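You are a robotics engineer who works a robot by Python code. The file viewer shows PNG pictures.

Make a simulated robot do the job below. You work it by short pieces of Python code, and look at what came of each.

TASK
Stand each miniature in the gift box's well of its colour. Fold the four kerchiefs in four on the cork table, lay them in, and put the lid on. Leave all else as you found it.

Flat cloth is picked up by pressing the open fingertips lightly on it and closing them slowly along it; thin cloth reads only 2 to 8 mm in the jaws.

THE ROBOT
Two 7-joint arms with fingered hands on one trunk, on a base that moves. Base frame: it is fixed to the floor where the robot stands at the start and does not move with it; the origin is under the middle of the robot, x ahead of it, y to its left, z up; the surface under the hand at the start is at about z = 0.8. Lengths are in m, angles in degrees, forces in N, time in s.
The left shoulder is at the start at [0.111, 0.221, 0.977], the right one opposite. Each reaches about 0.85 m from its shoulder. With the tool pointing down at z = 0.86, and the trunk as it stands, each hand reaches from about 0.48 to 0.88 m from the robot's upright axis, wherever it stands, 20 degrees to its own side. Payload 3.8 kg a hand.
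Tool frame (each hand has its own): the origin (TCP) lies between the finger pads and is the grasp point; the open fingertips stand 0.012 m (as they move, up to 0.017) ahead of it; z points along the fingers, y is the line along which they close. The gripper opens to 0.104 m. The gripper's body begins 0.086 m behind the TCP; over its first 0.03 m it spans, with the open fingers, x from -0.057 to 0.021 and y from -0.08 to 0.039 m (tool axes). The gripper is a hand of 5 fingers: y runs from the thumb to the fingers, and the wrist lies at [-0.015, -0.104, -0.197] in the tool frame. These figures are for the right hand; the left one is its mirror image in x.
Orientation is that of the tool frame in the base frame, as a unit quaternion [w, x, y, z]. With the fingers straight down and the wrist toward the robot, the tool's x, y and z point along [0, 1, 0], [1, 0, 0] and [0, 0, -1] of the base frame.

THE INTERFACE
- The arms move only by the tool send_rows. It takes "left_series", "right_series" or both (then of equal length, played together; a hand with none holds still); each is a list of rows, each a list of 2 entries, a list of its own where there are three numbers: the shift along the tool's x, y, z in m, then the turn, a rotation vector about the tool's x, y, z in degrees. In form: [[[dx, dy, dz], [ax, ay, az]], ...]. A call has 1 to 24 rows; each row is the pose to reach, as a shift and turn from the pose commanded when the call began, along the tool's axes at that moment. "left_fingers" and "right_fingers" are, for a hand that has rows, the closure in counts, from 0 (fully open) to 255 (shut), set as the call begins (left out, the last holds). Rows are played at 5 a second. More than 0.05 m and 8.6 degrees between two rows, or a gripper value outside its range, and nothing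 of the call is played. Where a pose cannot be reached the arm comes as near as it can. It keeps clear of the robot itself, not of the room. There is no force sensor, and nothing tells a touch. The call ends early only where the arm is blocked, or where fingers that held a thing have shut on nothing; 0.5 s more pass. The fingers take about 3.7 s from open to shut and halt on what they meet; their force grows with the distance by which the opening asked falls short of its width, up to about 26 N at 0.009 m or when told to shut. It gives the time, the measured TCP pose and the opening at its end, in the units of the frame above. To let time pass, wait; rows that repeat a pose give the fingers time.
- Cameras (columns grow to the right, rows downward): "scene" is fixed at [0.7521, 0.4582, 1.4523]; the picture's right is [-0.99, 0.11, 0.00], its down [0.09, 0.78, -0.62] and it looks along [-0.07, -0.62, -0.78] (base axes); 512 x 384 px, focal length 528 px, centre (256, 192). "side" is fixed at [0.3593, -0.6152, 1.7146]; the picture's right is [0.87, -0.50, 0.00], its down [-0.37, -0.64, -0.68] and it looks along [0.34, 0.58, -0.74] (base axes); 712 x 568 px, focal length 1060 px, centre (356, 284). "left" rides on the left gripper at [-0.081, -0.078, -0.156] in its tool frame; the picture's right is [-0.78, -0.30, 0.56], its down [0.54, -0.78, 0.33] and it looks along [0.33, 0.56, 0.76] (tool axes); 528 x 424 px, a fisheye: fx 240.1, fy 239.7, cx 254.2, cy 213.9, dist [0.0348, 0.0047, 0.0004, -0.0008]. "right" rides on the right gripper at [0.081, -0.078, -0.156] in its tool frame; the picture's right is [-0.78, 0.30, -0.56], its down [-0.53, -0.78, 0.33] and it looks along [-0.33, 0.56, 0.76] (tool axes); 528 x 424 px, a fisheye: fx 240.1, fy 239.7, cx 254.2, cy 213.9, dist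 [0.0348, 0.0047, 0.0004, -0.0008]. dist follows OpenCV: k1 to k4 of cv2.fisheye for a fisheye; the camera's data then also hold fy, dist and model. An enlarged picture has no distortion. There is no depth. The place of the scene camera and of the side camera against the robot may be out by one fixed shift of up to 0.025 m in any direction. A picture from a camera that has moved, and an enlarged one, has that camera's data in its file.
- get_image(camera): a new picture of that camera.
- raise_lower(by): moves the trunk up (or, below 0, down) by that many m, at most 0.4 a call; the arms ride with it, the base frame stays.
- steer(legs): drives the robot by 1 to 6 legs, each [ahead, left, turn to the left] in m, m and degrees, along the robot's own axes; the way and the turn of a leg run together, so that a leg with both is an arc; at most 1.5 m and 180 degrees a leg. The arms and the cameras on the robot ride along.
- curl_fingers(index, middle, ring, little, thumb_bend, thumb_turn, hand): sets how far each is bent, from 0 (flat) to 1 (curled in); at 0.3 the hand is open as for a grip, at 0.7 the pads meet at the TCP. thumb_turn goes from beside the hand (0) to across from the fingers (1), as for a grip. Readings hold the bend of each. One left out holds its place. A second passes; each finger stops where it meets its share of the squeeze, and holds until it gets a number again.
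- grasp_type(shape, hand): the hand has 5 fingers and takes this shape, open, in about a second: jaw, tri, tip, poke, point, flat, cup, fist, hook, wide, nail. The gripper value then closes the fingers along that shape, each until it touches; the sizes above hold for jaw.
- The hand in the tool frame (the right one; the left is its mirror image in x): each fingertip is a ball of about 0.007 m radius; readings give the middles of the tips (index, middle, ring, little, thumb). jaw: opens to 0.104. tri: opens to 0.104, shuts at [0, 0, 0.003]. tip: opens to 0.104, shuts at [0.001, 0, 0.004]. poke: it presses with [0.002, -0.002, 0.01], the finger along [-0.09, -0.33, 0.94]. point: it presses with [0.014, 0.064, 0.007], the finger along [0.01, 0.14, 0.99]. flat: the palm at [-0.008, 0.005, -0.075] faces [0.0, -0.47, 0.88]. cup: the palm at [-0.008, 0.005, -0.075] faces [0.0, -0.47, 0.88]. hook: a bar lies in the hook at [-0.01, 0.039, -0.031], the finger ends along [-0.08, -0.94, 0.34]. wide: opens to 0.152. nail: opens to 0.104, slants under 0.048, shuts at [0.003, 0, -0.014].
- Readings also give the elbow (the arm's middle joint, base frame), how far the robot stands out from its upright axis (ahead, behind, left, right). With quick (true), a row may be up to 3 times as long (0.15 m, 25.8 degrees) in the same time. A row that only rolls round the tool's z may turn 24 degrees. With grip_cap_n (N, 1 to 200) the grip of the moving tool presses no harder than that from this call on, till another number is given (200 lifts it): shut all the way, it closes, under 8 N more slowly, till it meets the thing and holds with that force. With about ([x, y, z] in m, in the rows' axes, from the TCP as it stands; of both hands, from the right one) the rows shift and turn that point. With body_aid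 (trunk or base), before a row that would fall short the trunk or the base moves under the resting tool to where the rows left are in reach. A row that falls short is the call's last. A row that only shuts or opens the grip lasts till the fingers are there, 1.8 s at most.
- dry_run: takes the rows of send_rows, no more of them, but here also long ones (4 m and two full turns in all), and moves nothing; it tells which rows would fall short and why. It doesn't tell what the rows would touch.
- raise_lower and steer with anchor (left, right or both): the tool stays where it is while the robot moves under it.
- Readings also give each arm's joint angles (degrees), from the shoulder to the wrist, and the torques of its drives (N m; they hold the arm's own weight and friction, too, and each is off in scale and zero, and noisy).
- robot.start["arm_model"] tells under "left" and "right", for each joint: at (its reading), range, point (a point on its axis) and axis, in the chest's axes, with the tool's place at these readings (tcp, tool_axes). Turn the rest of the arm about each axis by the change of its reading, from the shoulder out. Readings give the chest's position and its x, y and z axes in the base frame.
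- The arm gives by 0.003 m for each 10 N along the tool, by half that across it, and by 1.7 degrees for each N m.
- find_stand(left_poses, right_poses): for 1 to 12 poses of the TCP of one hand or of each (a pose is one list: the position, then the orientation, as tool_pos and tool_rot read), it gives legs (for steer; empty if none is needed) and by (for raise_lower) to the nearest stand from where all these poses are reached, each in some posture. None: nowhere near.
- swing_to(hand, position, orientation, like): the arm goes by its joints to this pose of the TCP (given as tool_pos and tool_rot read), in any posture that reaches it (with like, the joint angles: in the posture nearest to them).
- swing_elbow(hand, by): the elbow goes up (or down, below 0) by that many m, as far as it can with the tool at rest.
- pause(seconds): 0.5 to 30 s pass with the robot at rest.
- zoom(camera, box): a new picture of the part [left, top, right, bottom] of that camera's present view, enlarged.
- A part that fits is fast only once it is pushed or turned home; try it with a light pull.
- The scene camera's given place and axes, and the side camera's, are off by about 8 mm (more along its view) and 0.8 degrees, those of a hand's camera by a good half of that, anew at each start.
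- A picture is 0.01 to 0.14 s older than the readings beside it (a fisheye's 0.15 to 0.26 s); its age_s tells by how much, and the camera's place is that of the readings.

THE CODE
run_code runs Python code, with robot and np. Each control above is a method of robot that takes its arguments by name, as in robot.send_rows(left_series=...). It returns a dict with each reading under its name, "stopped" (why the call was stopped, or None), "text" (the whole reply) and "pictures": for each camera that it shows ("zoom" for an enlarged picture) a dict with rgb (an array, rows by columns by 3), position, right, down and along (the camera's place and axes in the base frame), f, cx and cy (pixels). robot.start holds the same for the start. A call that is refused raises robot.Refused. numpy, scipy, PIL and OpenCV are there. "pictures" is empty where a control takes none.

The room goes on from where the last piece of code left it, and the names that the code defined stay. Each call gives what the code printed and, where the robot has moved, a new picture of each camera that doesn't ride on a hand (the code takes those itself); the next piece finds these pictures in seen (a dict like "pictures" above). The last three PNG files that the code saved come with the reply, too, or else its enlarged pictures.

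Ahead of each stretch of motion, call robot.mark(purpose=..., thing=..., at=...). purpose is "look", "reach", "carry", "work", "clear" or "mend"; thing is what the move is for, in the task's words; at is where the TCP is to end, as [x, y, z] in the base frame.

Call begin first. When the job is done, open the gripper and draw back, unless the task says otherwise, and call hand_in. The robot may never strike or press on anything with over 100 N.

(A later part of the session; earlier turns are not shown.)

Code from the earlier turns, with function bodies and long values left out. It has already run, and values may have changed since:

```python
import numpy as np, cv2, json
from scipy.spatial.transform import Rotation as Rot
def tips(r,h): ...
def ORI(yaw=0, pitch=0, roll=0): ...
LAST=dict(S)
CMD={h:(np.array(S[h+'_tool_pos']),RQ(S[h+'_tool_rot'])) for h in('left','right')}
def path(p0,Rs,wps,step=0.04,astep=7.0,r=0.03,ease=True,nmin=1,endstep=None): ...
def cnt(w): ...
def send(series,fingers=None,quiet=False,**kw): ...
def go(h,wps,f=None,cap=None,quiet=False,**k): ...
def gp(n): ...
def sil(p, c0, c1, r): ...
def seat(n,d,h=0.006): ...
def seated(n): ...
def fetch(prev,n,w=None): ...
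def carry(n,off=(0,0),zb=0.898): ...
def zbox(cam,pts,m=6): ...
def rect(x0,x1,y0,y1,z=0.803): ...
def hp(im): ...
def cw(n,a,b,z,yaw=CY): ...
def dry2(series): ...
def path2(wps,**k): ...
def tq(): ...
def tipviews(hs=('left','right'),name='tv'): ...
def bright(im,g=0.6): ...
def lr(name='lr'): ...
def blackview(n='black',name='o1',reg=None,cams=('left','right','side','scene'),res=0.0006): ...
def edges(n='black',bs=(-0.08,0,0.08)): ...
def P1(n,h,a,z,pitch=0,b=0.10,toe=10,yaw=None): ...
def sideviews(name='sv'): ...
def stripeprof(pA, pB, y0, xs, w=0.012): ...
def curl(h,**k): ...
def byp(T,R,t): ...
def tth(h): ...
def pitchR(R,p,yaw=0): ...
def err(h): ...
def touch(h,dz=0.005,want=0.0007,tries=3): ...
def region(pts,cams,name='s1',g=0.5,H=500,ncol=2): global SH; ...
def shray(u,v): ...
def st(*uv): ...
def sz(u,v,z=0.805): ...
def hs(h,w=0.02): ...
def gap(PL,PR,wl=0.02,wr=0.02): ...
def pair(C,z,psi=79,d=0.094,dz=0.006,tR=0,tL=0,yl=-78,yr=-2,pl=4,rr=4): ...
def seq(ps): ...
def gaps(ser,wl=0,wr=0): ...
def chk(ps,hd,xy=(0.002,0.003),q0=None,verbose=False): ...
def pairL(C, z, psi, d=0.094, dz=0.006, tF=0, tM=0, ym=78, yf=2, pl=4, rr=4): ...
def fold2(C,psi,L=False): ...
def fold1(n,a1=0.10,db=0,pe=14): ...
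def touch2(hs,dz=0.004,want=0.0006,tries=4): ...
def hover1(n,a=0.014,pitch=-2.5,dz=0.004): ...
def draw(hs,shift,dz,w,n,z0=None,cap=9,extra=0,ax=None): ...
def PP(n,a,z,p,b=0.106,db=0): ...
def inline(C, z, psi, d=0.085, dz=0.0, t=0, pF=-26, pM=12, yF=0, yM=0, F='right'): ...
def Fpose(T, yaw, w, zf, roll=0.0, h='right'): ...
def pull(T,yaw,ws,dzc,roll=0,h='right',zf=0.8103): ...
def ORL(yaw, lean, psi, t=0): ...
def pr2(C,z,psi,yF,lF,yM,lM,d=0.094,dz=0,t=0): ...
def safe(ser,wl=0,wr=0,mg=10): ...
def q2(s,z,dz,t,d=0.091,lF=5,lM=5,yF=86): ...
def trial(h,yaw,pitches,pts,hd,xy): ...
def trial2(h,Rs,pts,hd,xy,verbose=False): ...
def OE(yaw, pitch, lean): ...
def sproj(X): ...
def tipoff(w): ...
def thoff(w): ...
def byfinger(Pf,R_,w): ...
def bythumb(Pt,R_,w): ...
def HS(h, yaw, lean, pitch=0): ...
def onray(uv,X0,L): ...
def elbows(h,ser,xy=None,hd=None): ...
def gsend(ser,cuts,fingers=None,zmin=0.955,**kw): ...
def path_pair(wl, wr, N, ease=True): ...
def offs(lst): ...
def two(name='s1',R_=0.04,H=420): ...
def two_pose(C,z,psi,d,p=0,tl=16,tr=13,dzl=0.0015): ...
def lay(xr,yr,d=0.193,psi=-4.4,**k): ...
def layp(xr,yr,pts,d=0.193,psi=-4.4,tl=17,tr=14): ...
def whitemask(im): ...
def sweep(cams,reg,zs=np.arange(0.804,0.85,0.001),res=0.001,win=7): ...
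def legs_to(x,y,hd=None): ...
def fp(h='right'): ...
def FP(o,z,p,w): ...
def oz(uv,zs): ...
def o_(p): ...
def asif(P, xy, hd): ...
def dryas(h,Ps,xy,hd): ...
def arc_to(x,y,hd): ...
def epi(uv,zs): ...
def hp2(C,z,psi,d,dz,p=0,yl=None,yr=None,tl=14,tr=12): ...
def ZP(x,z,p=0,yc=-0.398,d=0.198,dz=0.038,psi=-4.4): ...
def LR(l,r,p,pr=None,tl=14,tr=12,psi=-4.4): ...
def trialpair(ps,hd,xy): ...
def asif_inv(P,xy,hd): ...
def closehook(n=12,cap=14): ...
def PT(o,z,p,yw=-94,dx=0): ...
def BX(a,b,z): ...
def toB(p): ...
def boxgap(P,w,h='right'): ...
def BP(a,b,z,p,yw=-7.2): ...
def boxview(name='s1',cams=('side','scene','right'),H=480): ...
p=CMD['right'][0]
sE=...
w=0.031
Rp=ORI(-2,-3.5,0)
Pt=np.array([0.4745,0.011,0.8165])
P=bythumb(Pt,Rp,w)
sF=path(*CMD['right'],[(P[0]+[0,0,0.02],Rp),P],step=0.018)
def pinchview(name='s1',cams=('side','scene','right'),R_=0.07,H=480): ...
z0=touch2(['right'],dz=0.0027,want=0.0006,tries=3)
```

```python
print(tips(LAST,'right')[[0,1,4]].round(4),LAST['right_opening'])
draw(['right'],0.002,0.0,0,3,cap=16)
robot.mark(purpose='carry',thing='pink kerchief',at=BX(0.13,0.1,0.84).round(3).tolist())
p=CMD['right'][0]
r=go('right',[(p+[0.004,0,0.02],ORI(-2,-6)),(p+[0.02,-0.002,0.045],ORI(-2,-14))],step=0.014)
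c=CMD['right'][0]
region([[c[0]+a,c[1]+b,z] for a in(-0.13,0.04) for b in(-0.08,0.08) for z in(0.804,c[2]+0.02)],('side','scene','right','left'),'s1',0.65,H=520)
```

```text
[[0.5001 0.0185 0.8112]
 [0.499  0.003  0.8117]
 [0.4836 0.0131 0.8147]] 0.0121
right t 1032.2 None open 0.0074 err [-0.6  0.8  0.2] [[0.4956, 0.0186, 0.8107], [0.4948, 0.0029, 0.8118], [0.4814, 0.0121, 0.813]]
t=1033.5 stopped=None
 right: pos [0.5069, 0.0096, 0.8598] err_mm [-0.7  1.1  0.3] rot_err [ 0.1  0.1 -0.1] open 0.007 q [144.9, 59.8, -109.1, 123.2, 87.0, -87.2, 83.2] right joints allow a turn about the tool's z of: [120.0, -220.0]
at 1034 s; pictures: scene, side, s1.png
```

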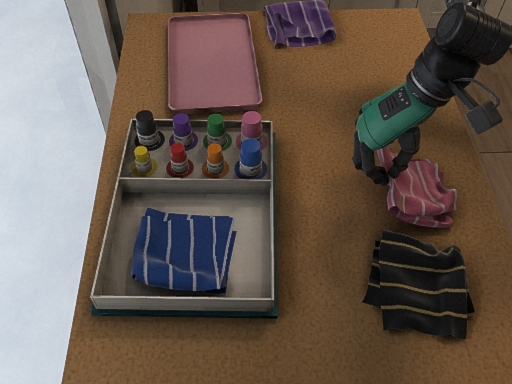

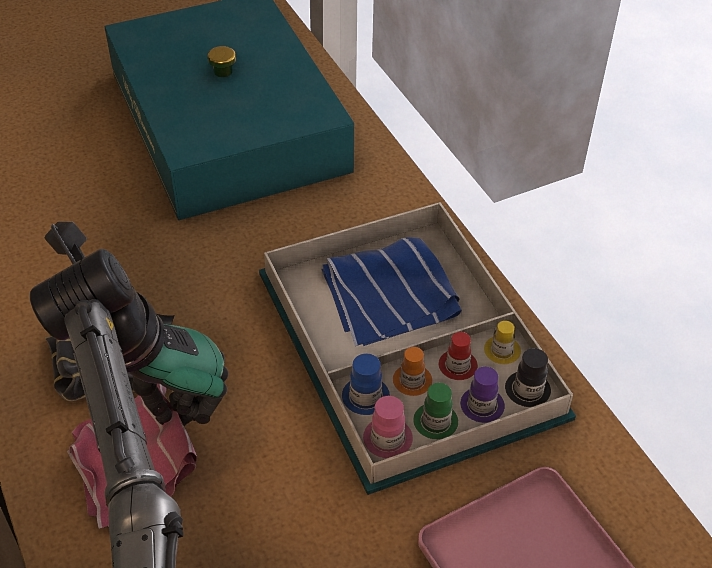

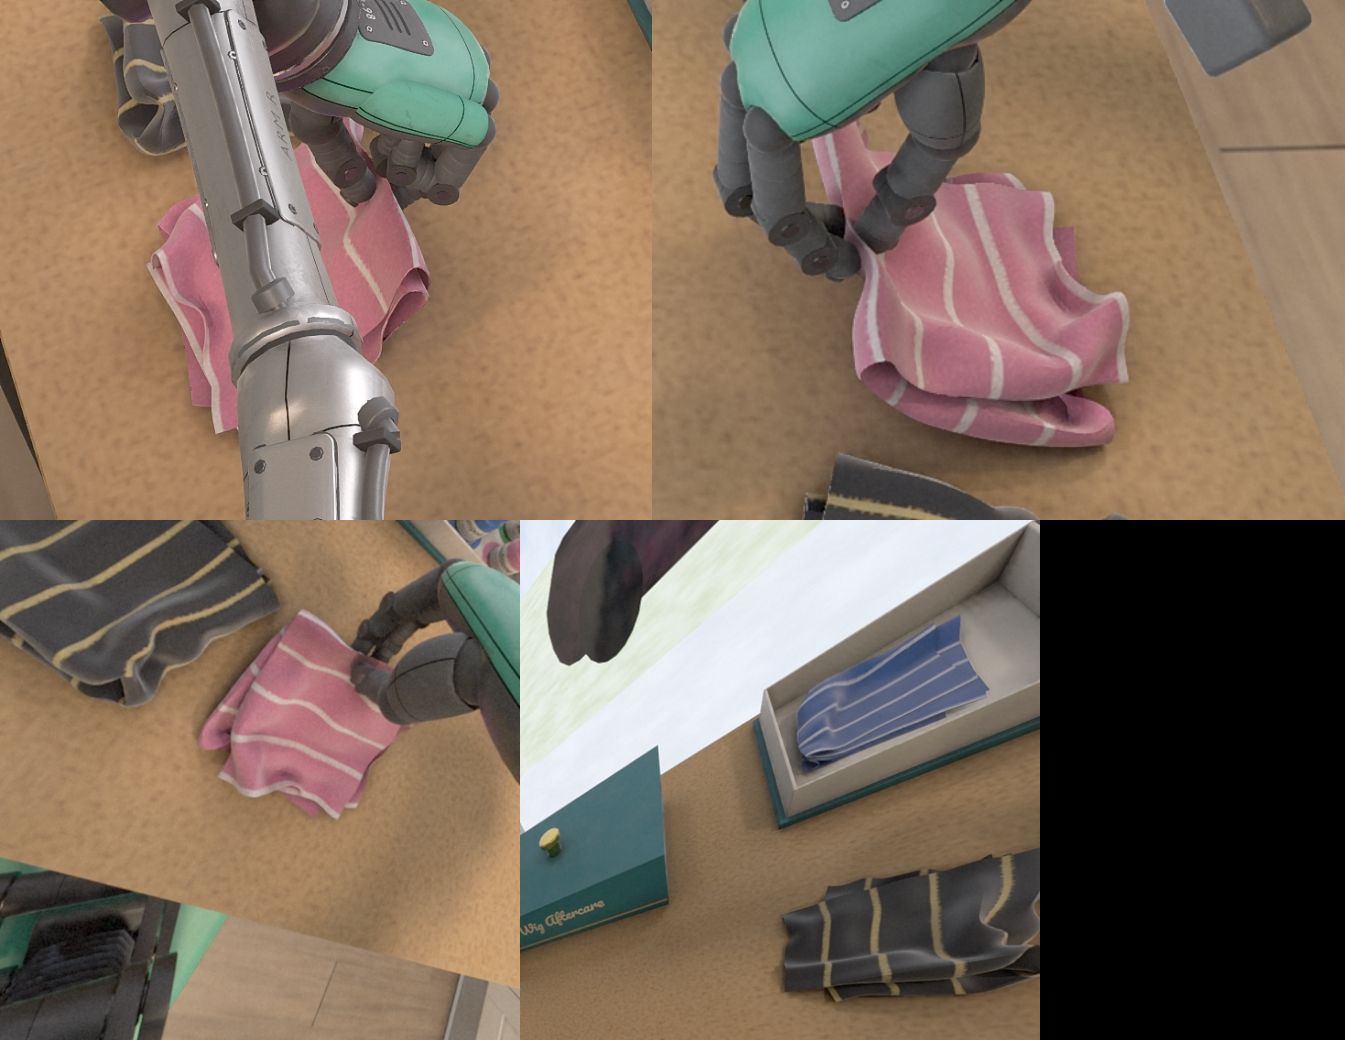

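```python
b1=0.105
sG=path(*CMD['right'],[(np.array([0.585,0.014,0.875]),ORI(-2,-18)),(np.array([0.625,0.05,0.905]),ORI(-5,-18)),BP(-0.035,b1-0.008,0.908,-18)],step=0.022)
print(safe({'right':sG},0.024,0))
r=send({'right':sG})
c=CMD['right'][0]
region([[c[0]+a,c[1]+b,z] for a in(-0.11,0.05) for b in(-0.10,0.09) for z in(0.804,c[2]+0.02)],('side','scene','right','left'),'s1',0.65,H=520)
```

```text
gap 270 ['every row is in reach']
True
t=1036.1 stopped=None
 right: pos [0.6439, 0.0852, 0.908] err_mm [-0.2  1.   0. ] rot_err [-0.   0.2  0.1] open 0.007 q [138.0, 32.8, -106.5, 75.6, 94.8, -87.3, 67.2] right joints allow a turn about the tool's z of: [60.0, -110.0]
at 1036 s; pictures: scene, side, s1.png
```

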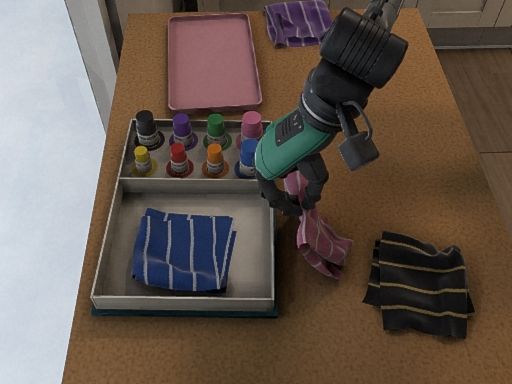

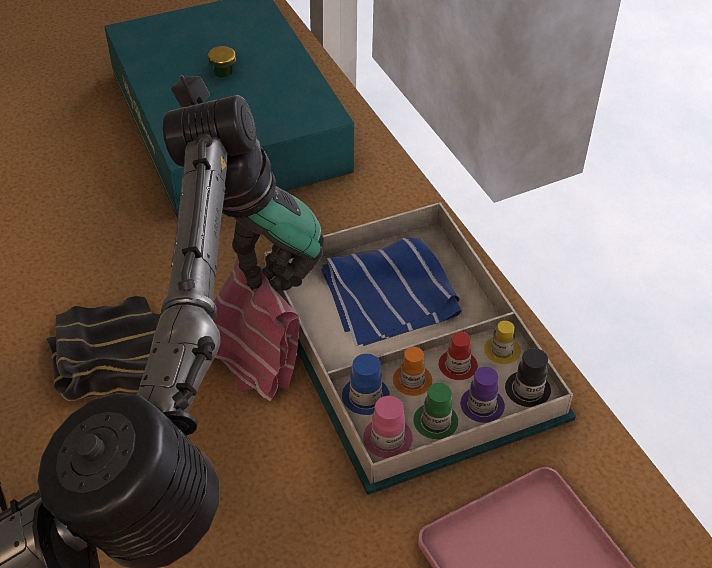

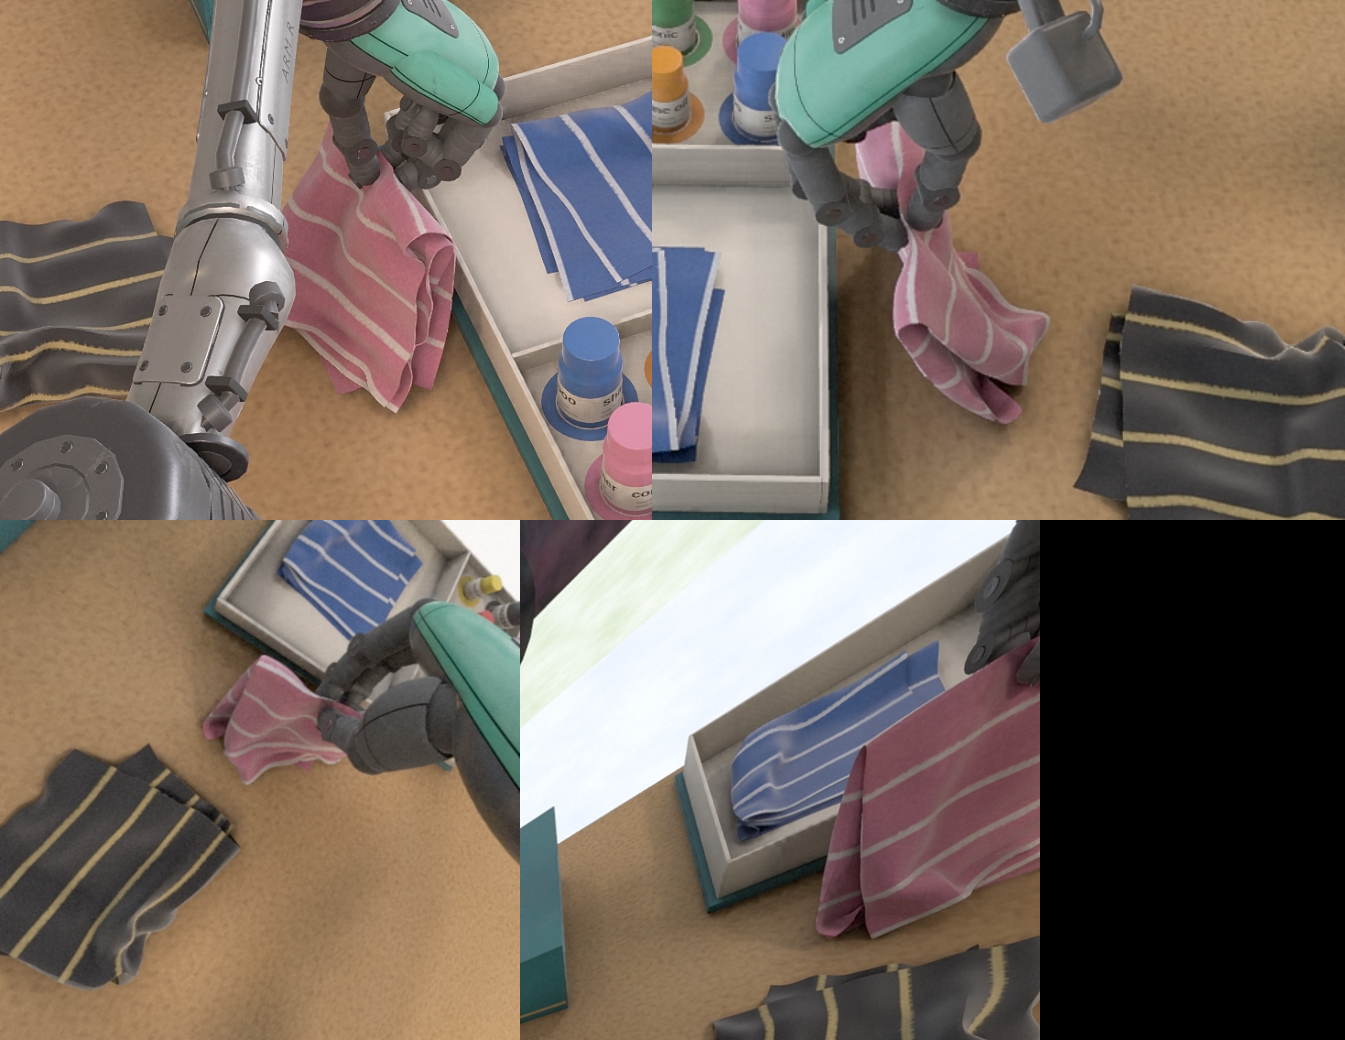

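```python
b1=0.103
E=BP(0.146,b1,0.836,-2)
sH=path(*CMD['right'],[BP(0.0,b1,0.905,-20),BP(0.04,b1,0.882,-20),BP(0.09,b1,0.860,-12),BP(0.125,b1,0.845,-5),E],step=0.02)
print(len(sH),safe({'right':sH},0.024,0),min(boxgap(P,0.007) for P in sH))
ok=gsend({'right':sH},[])
boxview()
```

```text
gap 330 ['every row is in reach']
12 True (35, 1, 1)
12 None {'right': (1.0292, [86.4, -64.3, 47.8])}
at 1039 s; pictures: scene, side, s1.png
```

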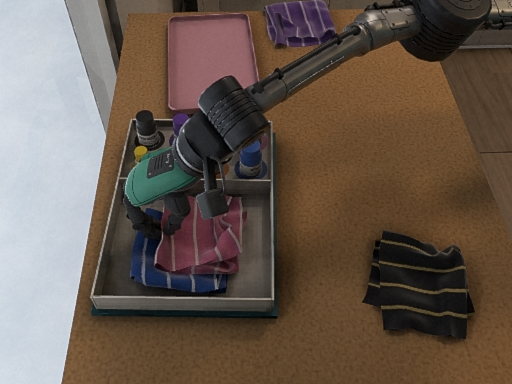

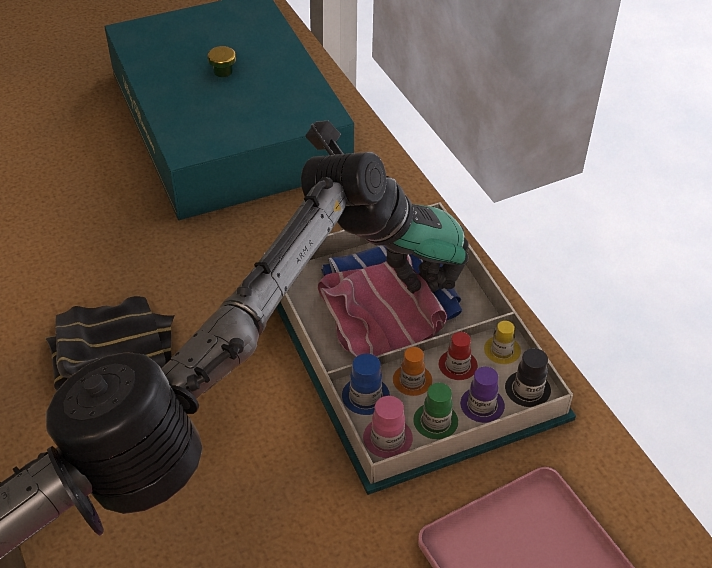

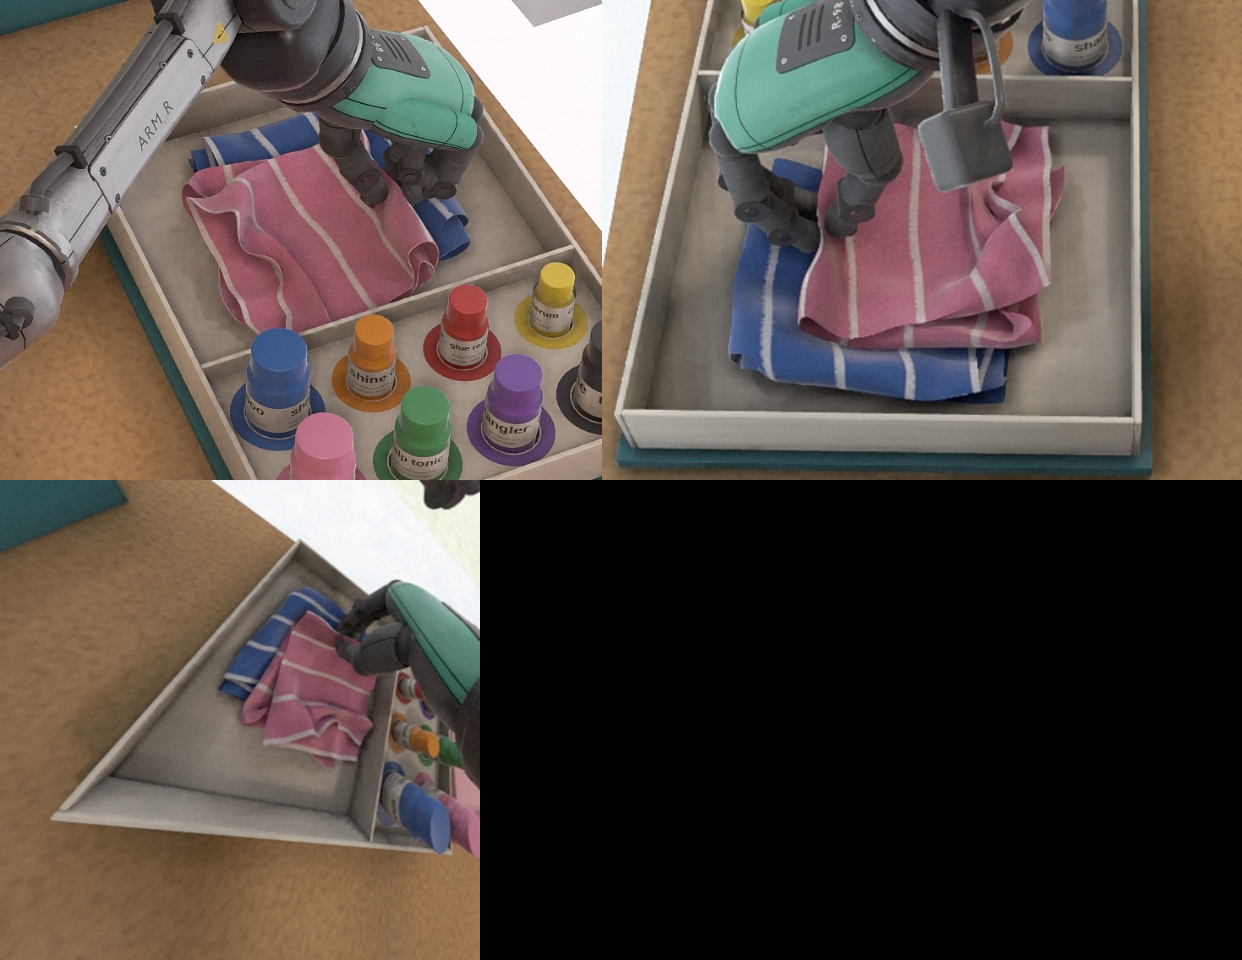

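```python
def release(w=0.028,dp=7.5,dz=0.005,n=5,w_in=0.004):
    p,R_=CMD['right'];Pt=p+R_.apply(thoff(w_in))
    rel=[bythumb(Pt+[0,0,dz*k/n],R_*Rot.from_euler('x',-dp*k/n,degrees=True),w_in+(w-w_in)*min(1,k/(n-0.4))) for k in range(1,n+1)]
    print([boxgap(P,w) for P in rel][-1],dry2({'right':rel})[:25])
    return rel
rel=release(0.026,6,0.003)
robot.mark(purpose='clear',thing='pink kerchief',at=rel[-1][0].round(3).tolist())
r=send({'right':rel},{'right':cnt(0.026)})
boxview('s2',('side','scene'),H=420)
x_,y_,h_=LAST['robot x, y, heading']
for hd_ in (19.8,10,0):
  for yw in (-90,-100,-112):
    print(hd_,yw,trial2('right',[ORI(-30,0),ORI(yw,-4),ORI(yw,-4),ORI(yw,-10),ORI(-50,-12),ORI(-7,-18)],[(0.6,0.08,0.93),(0.48,0.10,0.88),(0.48,0.10,0.815),(0.48,0.10,0.90),(0.57,0.08,0.92),(0.645,0.08,0.91)],hd_,(x_,y_)))
region([[0.41,0.05,0.8],[0.59,0.05,0.8],[0.41,0.25,0.80],[0.59,0.25,0.80],[0.41,0.05,0.85],[0.59,0.25,0.84]],('side','scene','left'),'s1',0.55,H=560)
```

```text
(23, 1, 1) every row is in reach
rig
t=1040.5 stopped=None
 right: pos [0.8327, 0.0548, 0.8403] err_mm [-0.8  0.6 -0.5] rot_err [-0.1  0.2 -0.1] open 0.0269 q [124.7, 20.2, -114.5, 41.6, 80.9, -60.2, 54.7] right joints allow a turn about the tool's z of: [20.0, -50.0]
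19.8 -90 r: err 0.0 margin (1, 'j7') elbow 75-94
19.8 -100 r: err 0.0 margin (1, 'j6') elbow 75-93
19.8 -112 r: err 8.1 margin (1, 'j6') elbow 75-93
10 -90 r: err 0.0 margin (2, 'j6') elbow 59-82
10 -100 r: err 0.0 margin (1, 'j6') elbow 59-81
10 -112 r: err 0.0 margin (1, 'j6') elbow 59-81
0 -90 r: err 0.0 margin (1, 'j6') elbow 34-67
0 -100 r: err 0.0 margin (1, 'j6') elbow 34-67
0 -112 r: err 0.0 margin (1, 'j6') elbow 34-67
at 1041 s; pictures: scene, side, s2.png, s1.png
```

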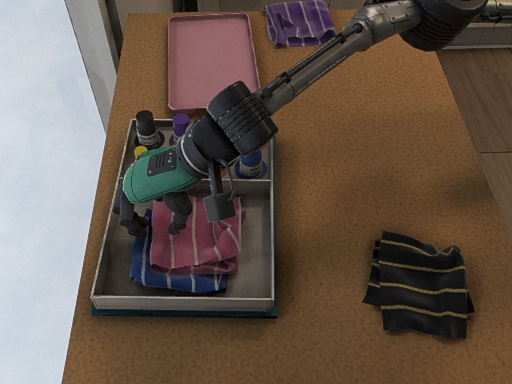

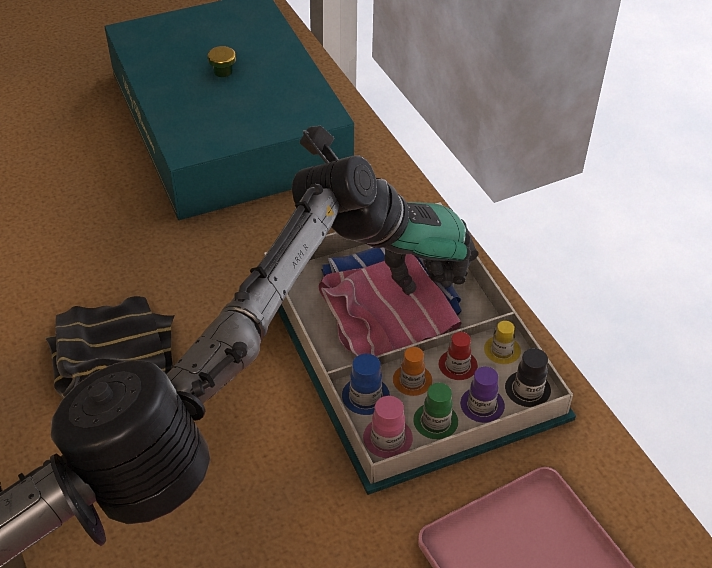

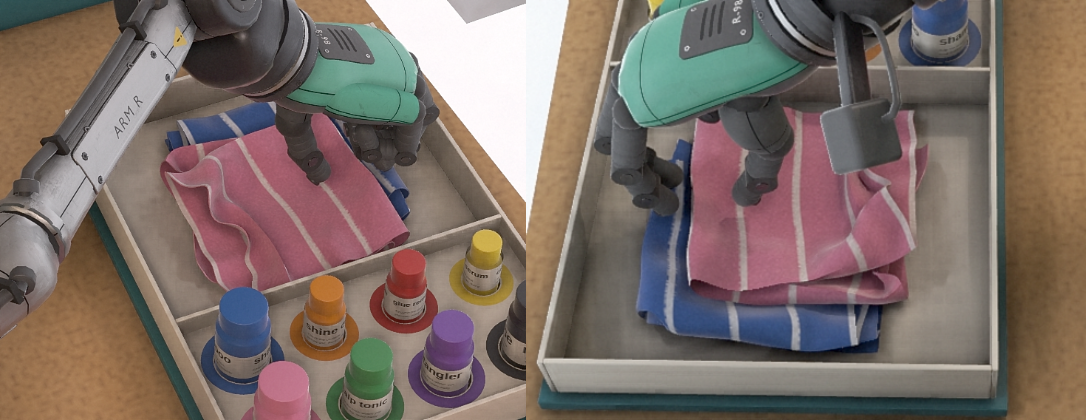

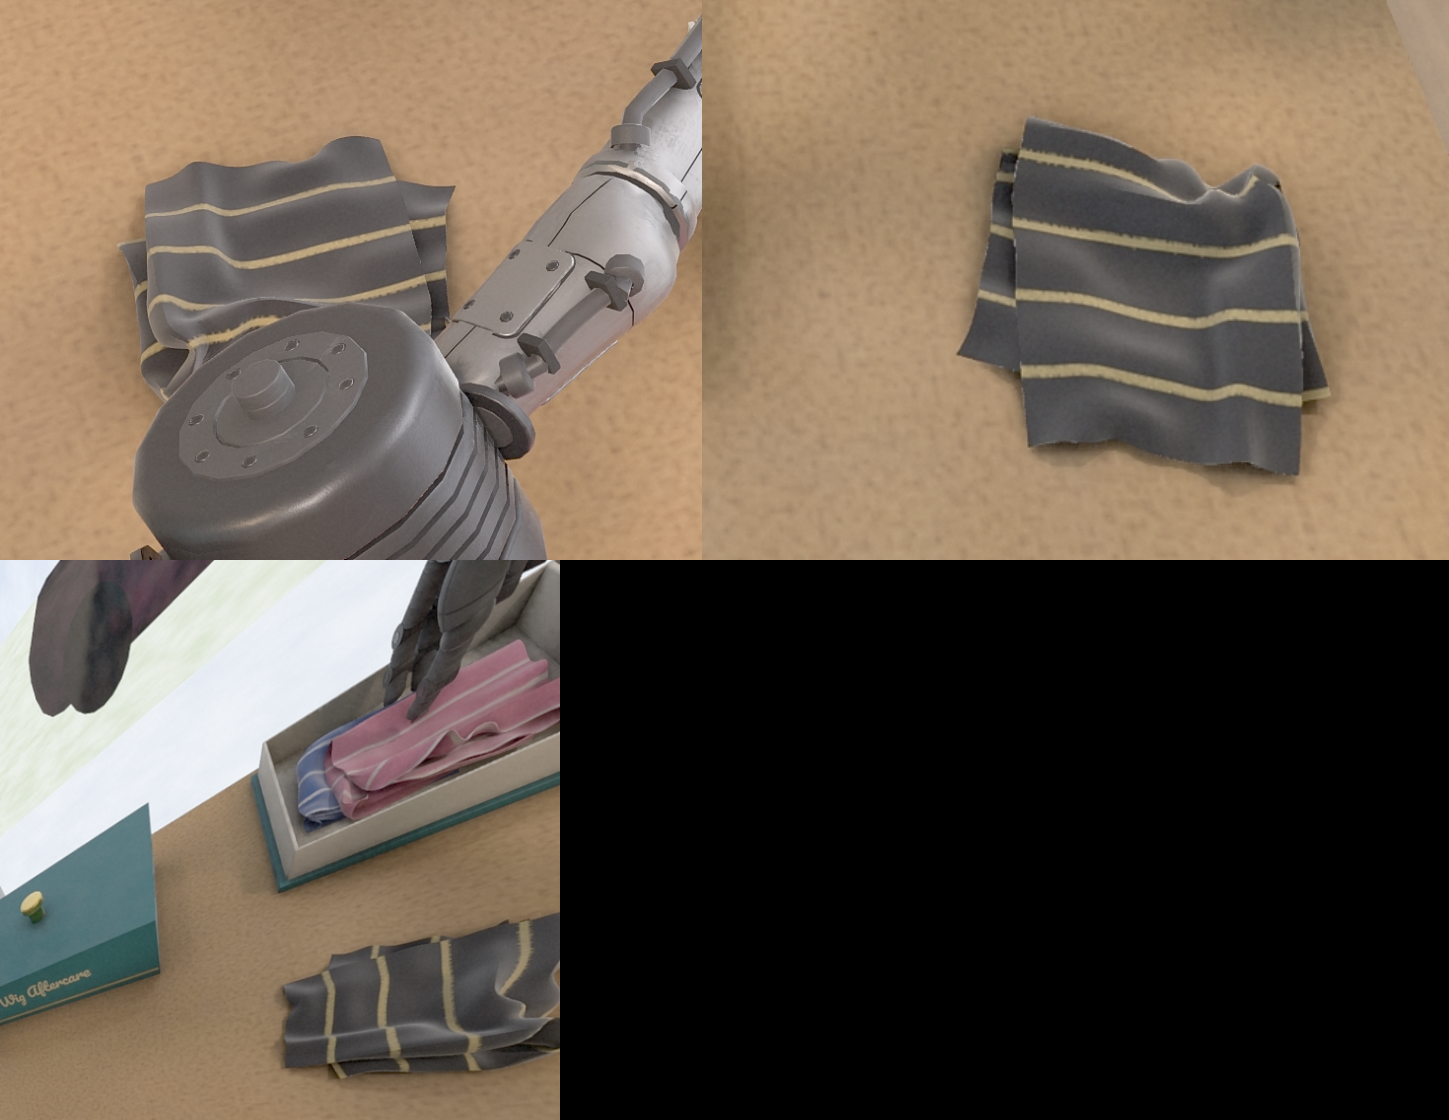

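```python
p=CMD['right'][0]
sI=path(*CMD['right'],[(p+[-0.008,0,0.06],ORI(-9,4)),(np.array([0.66,0.06,0.93]),ORI(-40,-4)),(np.array([0.485,0.09,0.885]),ORI(-100,-6))],step=0.035,astep=7.5)
print(len(sI),safe({'right':sI},0.024,0.04),elbows('right',sI)[::2])
for yw in (-95,-100,-105):
    print(yw,dry2({'right':sI[:-1][::2]+[(np.array([0.485,0.09,0.885]),ORI(yw,-6)),(np.array([0.485,0.095,0.815]),ORI(yw,-3.5)),(np.array([0.487,0.115,0.815]),ORI(yw,-3.5)),(np.array([0.487,0.11,0.90]),ORI(yw,-10)),(np.array([0.56,0.08,0.93]),ORI(-60,-10))]})[:300])
```

```text
gap 184 ['every row is in reach']
16 True [(np.float64(1.04), -61, 0), (np.float64(1.073), -71, 0), (np.float64(1.1), -84, 0), (np.float64(1.118), -96, 0), (np.float64(1.123), -104, 0), (np.float64(1.124), -110, 0), (np.float64(1.125), -113, 0), (np.float64(1.162), -105, 0)]
-95 every row is in reach
right fingertips at the last pose, as now bent (base frame): [[0.577, 0.069, 0.923], [0.561, 0.06, 0.923], [0.539, 0.066, 0.987], [0.529, 0.06, 0.993], [0.549, 0.1, 0.931]]
-100 every row is in reach
right fingertips at the last pose, as now bent (base frame): [[0.577, 0.069, 0.923], [0.561, 0.06, 0.923], [0.539, 0.066, 0.987], [0.529, 0.06, 0.993], [0.549, 0.1, 0.931]]
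-105 every row is in reach
right fingertips at the last pose, as now bent (base frame): [[0.577, 0.069, 0.923], [0.561, 0.06, 0.923], [0.539, 0.066, 0.987], [0.529, 0.06, 0.993], [0.549, 0.1, 0.931]]
at 1041 s; pictures: scene, side
```

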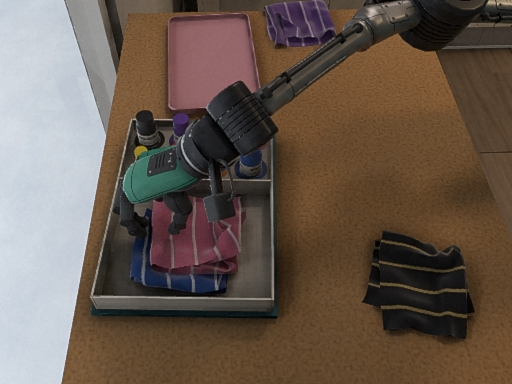

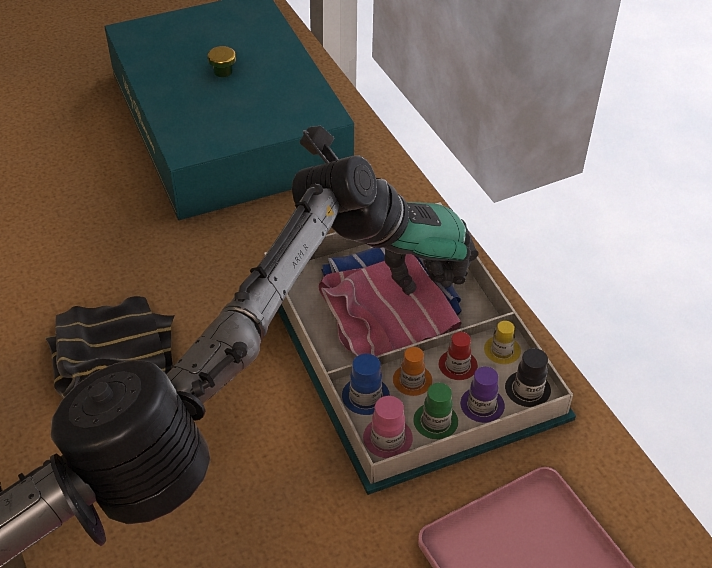

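```python
robot.mark(purpose='reach',thing='black kerchief',at=[0.485,0.10,0.817])
r=send({'right':sI[:3]},quiet=True)
r=send({'right':sI[3:]},{'right':cnt(0.040)})
region([[0.41,0.05,0.8],[0.59,0.05,0.8],[0.41,0.25,0.80],[0.59,0.25,0.80],[0.41,0.05,0.85],[0.59,0.25,0.84]],('side','scene','right','left'),'s1',0.55,H=560)
blackview(name='o1',reg=(0.39,0.61,0.03,0.27),cams=('side','scene','right','left'),res=0.0005)
```

```text
t=1044.9 stopped=None
 right: pos [0.4846, 0.091, 0.885] err_mm [-0.4  1.   0. ] rot_err [-0.2  0.3 -0.2] open 0.0398 q [157.6, 13.4, -130.2, 90.4, 134.1, -102.5, 172.1] right joints allow a turn about the tool's z of: [10.0, -350.0]
at 1045 s; pictures: scene, side, s1.png, o1.png
```

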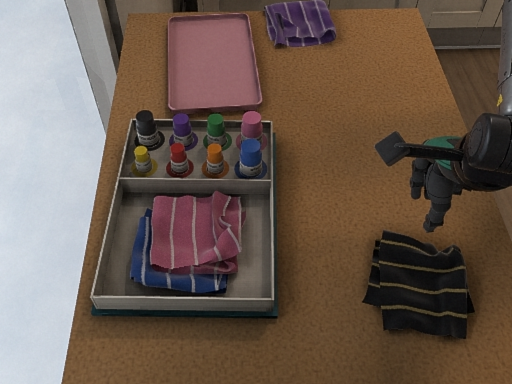

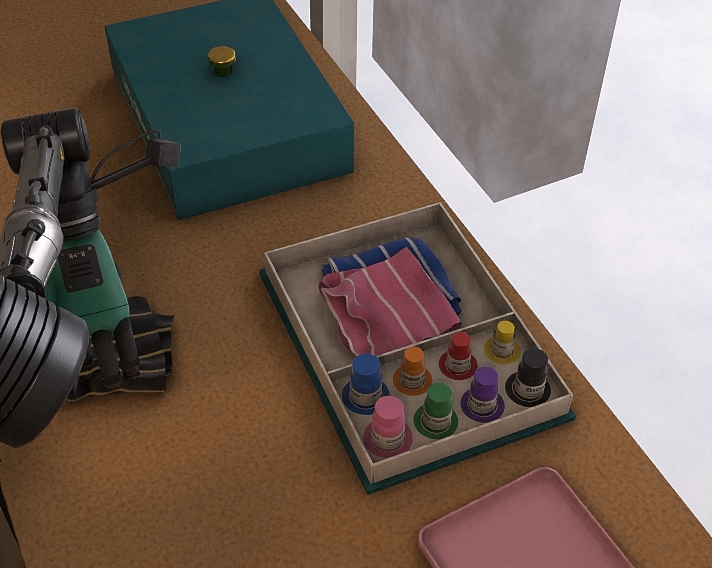

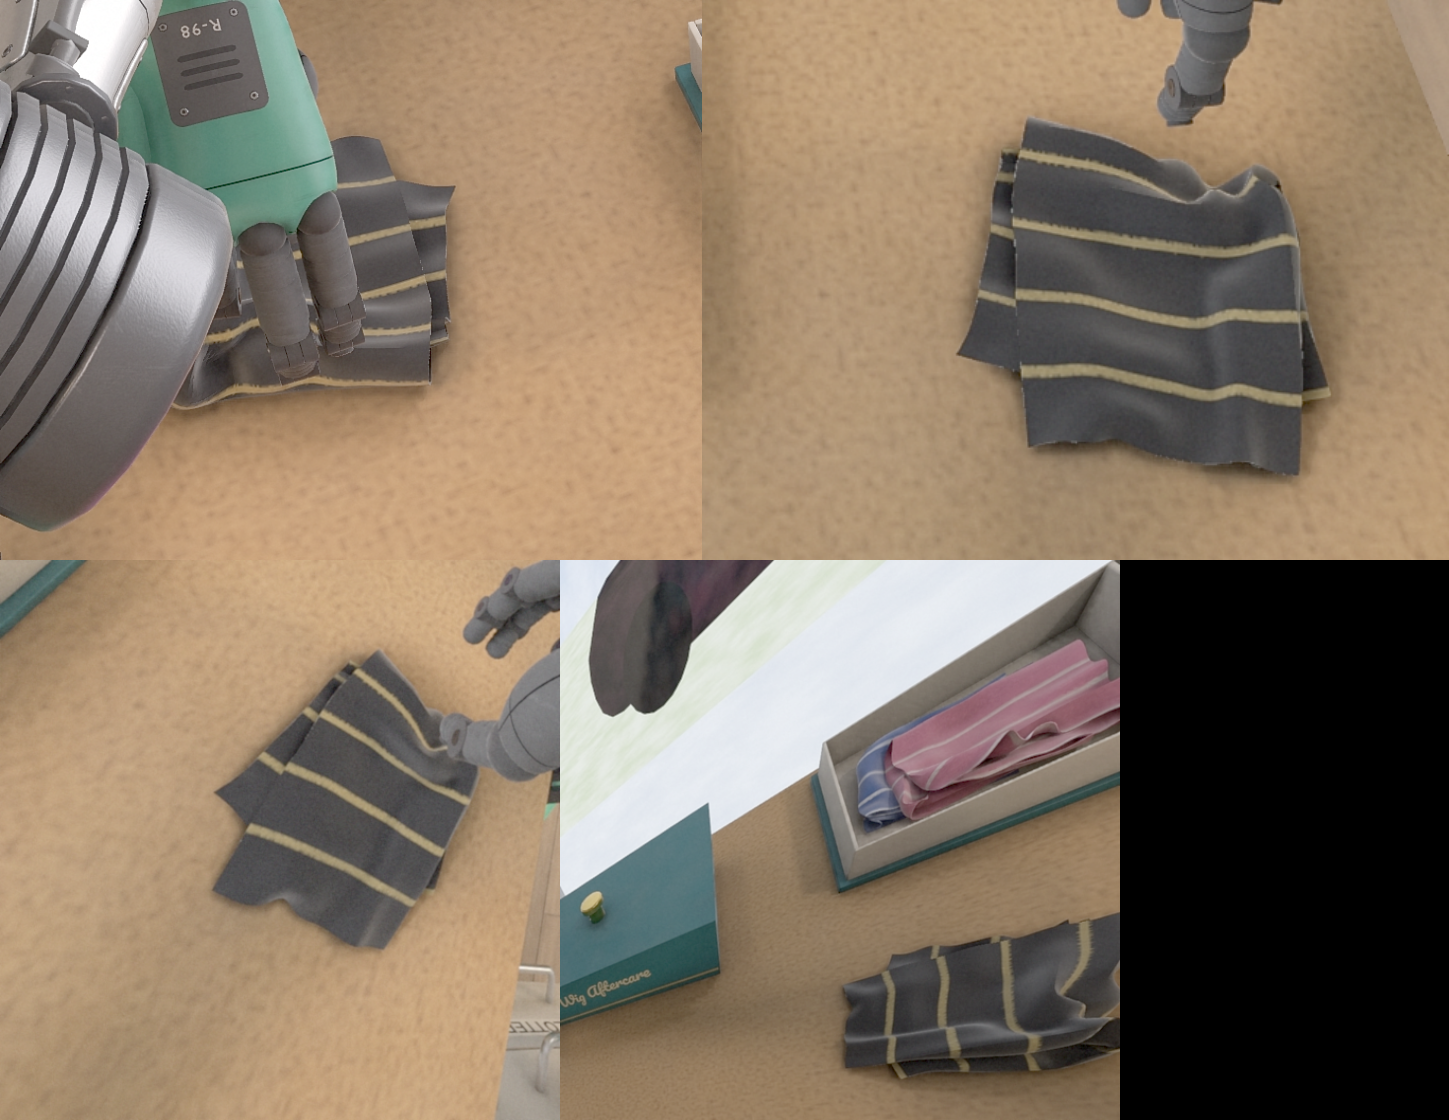

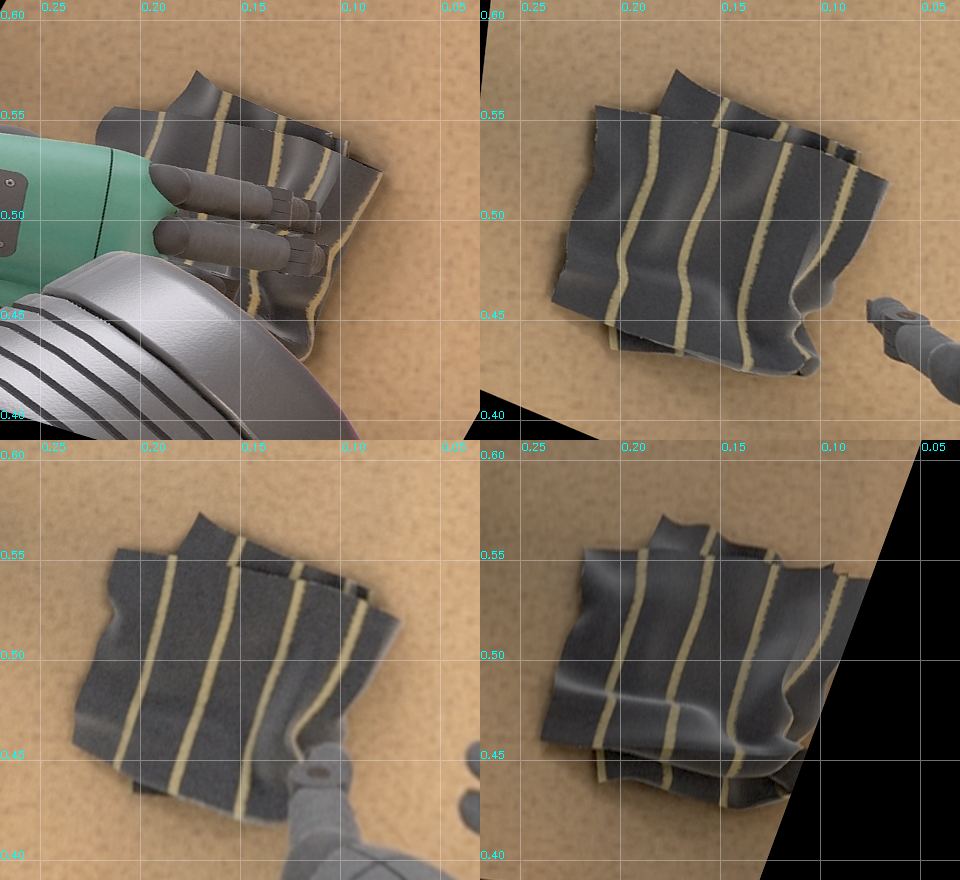

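```python
w=0.040;Rp=ORI(-101,-1.6,0);Pt=np.array([0.4935,0.1350,0.8150])
P=bythumb(Pt,Rp,w);print(P[0],(P[0]+Rp.apply(tipoff(w))).round(4))
sF=path(*CMD['right'],[(P[0]+[0,0,0.025],Rp),P],step=0.018)
print(dry2({'right':sF})[:30])
r=send({'right':sF})
print(tips(LAST,'right')[[0,1,4]].round(4))
pinchview(cams=('side','scene','right'),R_=0.06,H=480)
```

```text
[0.4881 0.1075 0.8167] [0.483  0.0811 0.812 ]
every row is in reach
right fi
t=1046.5 stopped=None
 right: pos [0.4873, 0.1088, 0.8167] err_mm [-0.8  1.3 -0. ] rot_err [-0.1  0.2 -0.1] open 0.0398 q [151.1, 4.1, -136.2, 85.9, 135.8, -97.1, 172.7] right joints allow a turn about the tool's z of: [10.0, -350.0]
[[0.4914 0.0803 0.812 ]
 [0.473  0.084  0.8121]
 [0.4927 0.1367 0.8148]]
at 1047 s; pictures: scene, side, s1.png
```

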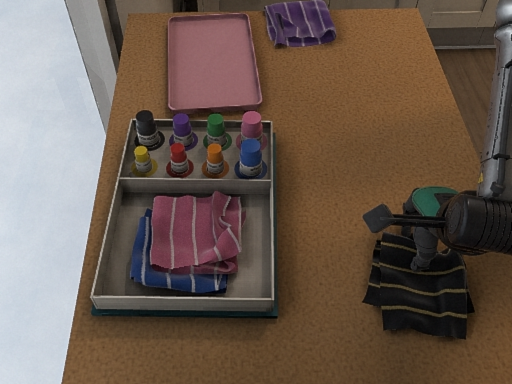

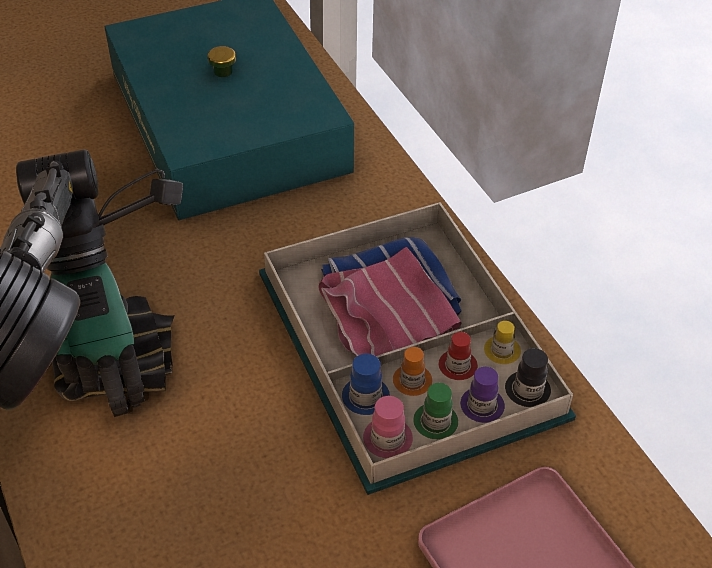

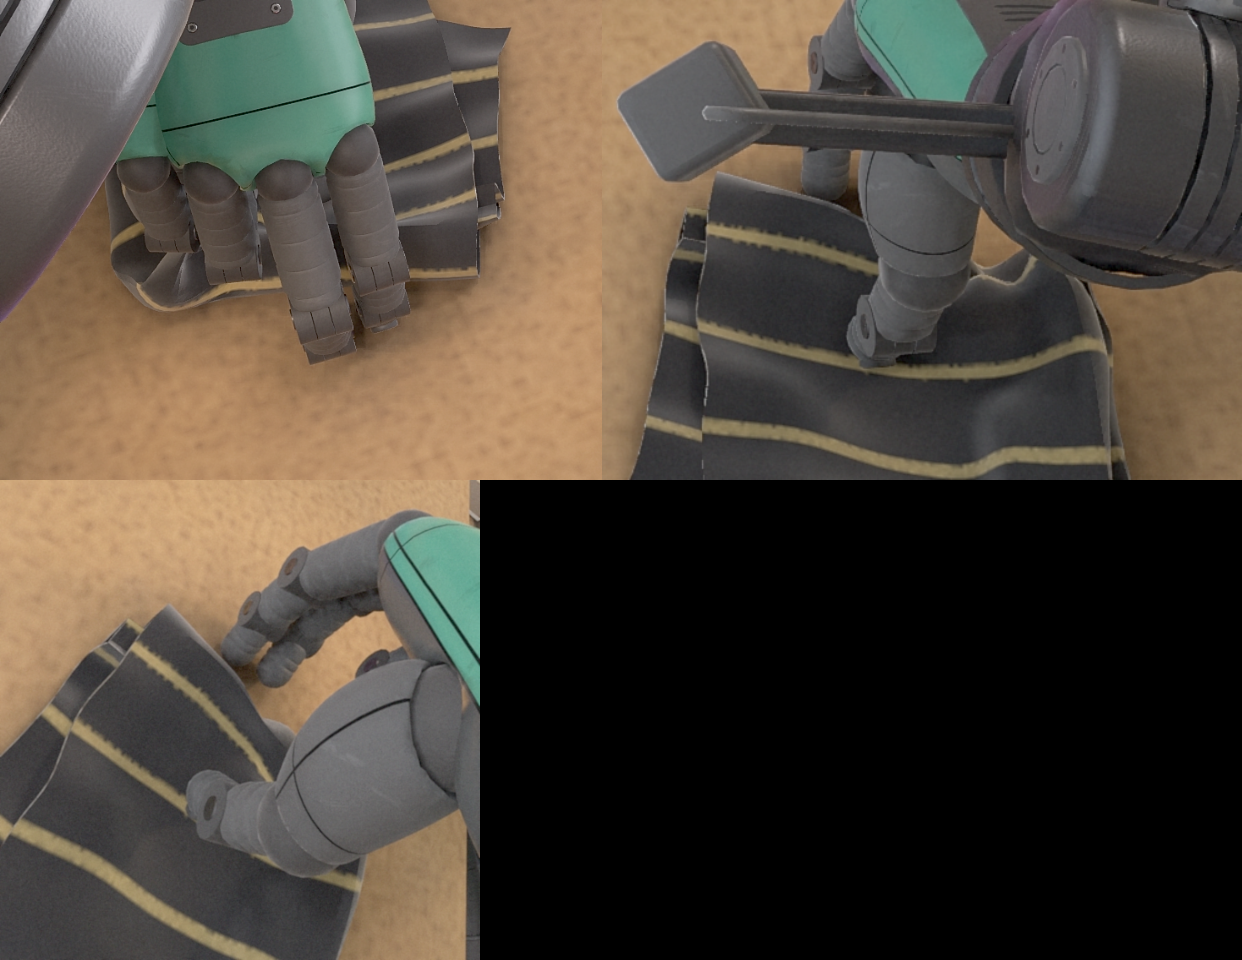

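```python
z0=touch2(['right'],dz=0.0026,want=0.0008,tries=3);print(z0)
draw(['right'],0.011,0.0,0.021,4,z0=z0,cap=14)
pinchview(cams=('side','scene','right'),R_=0.06,H=480)
```

```text
right z 0.8141 press 1.3 tips [0.8107 0.8108 0.8135]
{'right': np.float64(0.8146172194033409)}
right t 1048.3 None open 0.0195 err [-0.7  1.3 -0. ] [[0.495, 0.1071, 0.8127], [0.4779, 0.1087, 0.8125], [0.4923, 0.1274, 0.8143]]
at 1049 s; pictures: scene, side, s1.png
```

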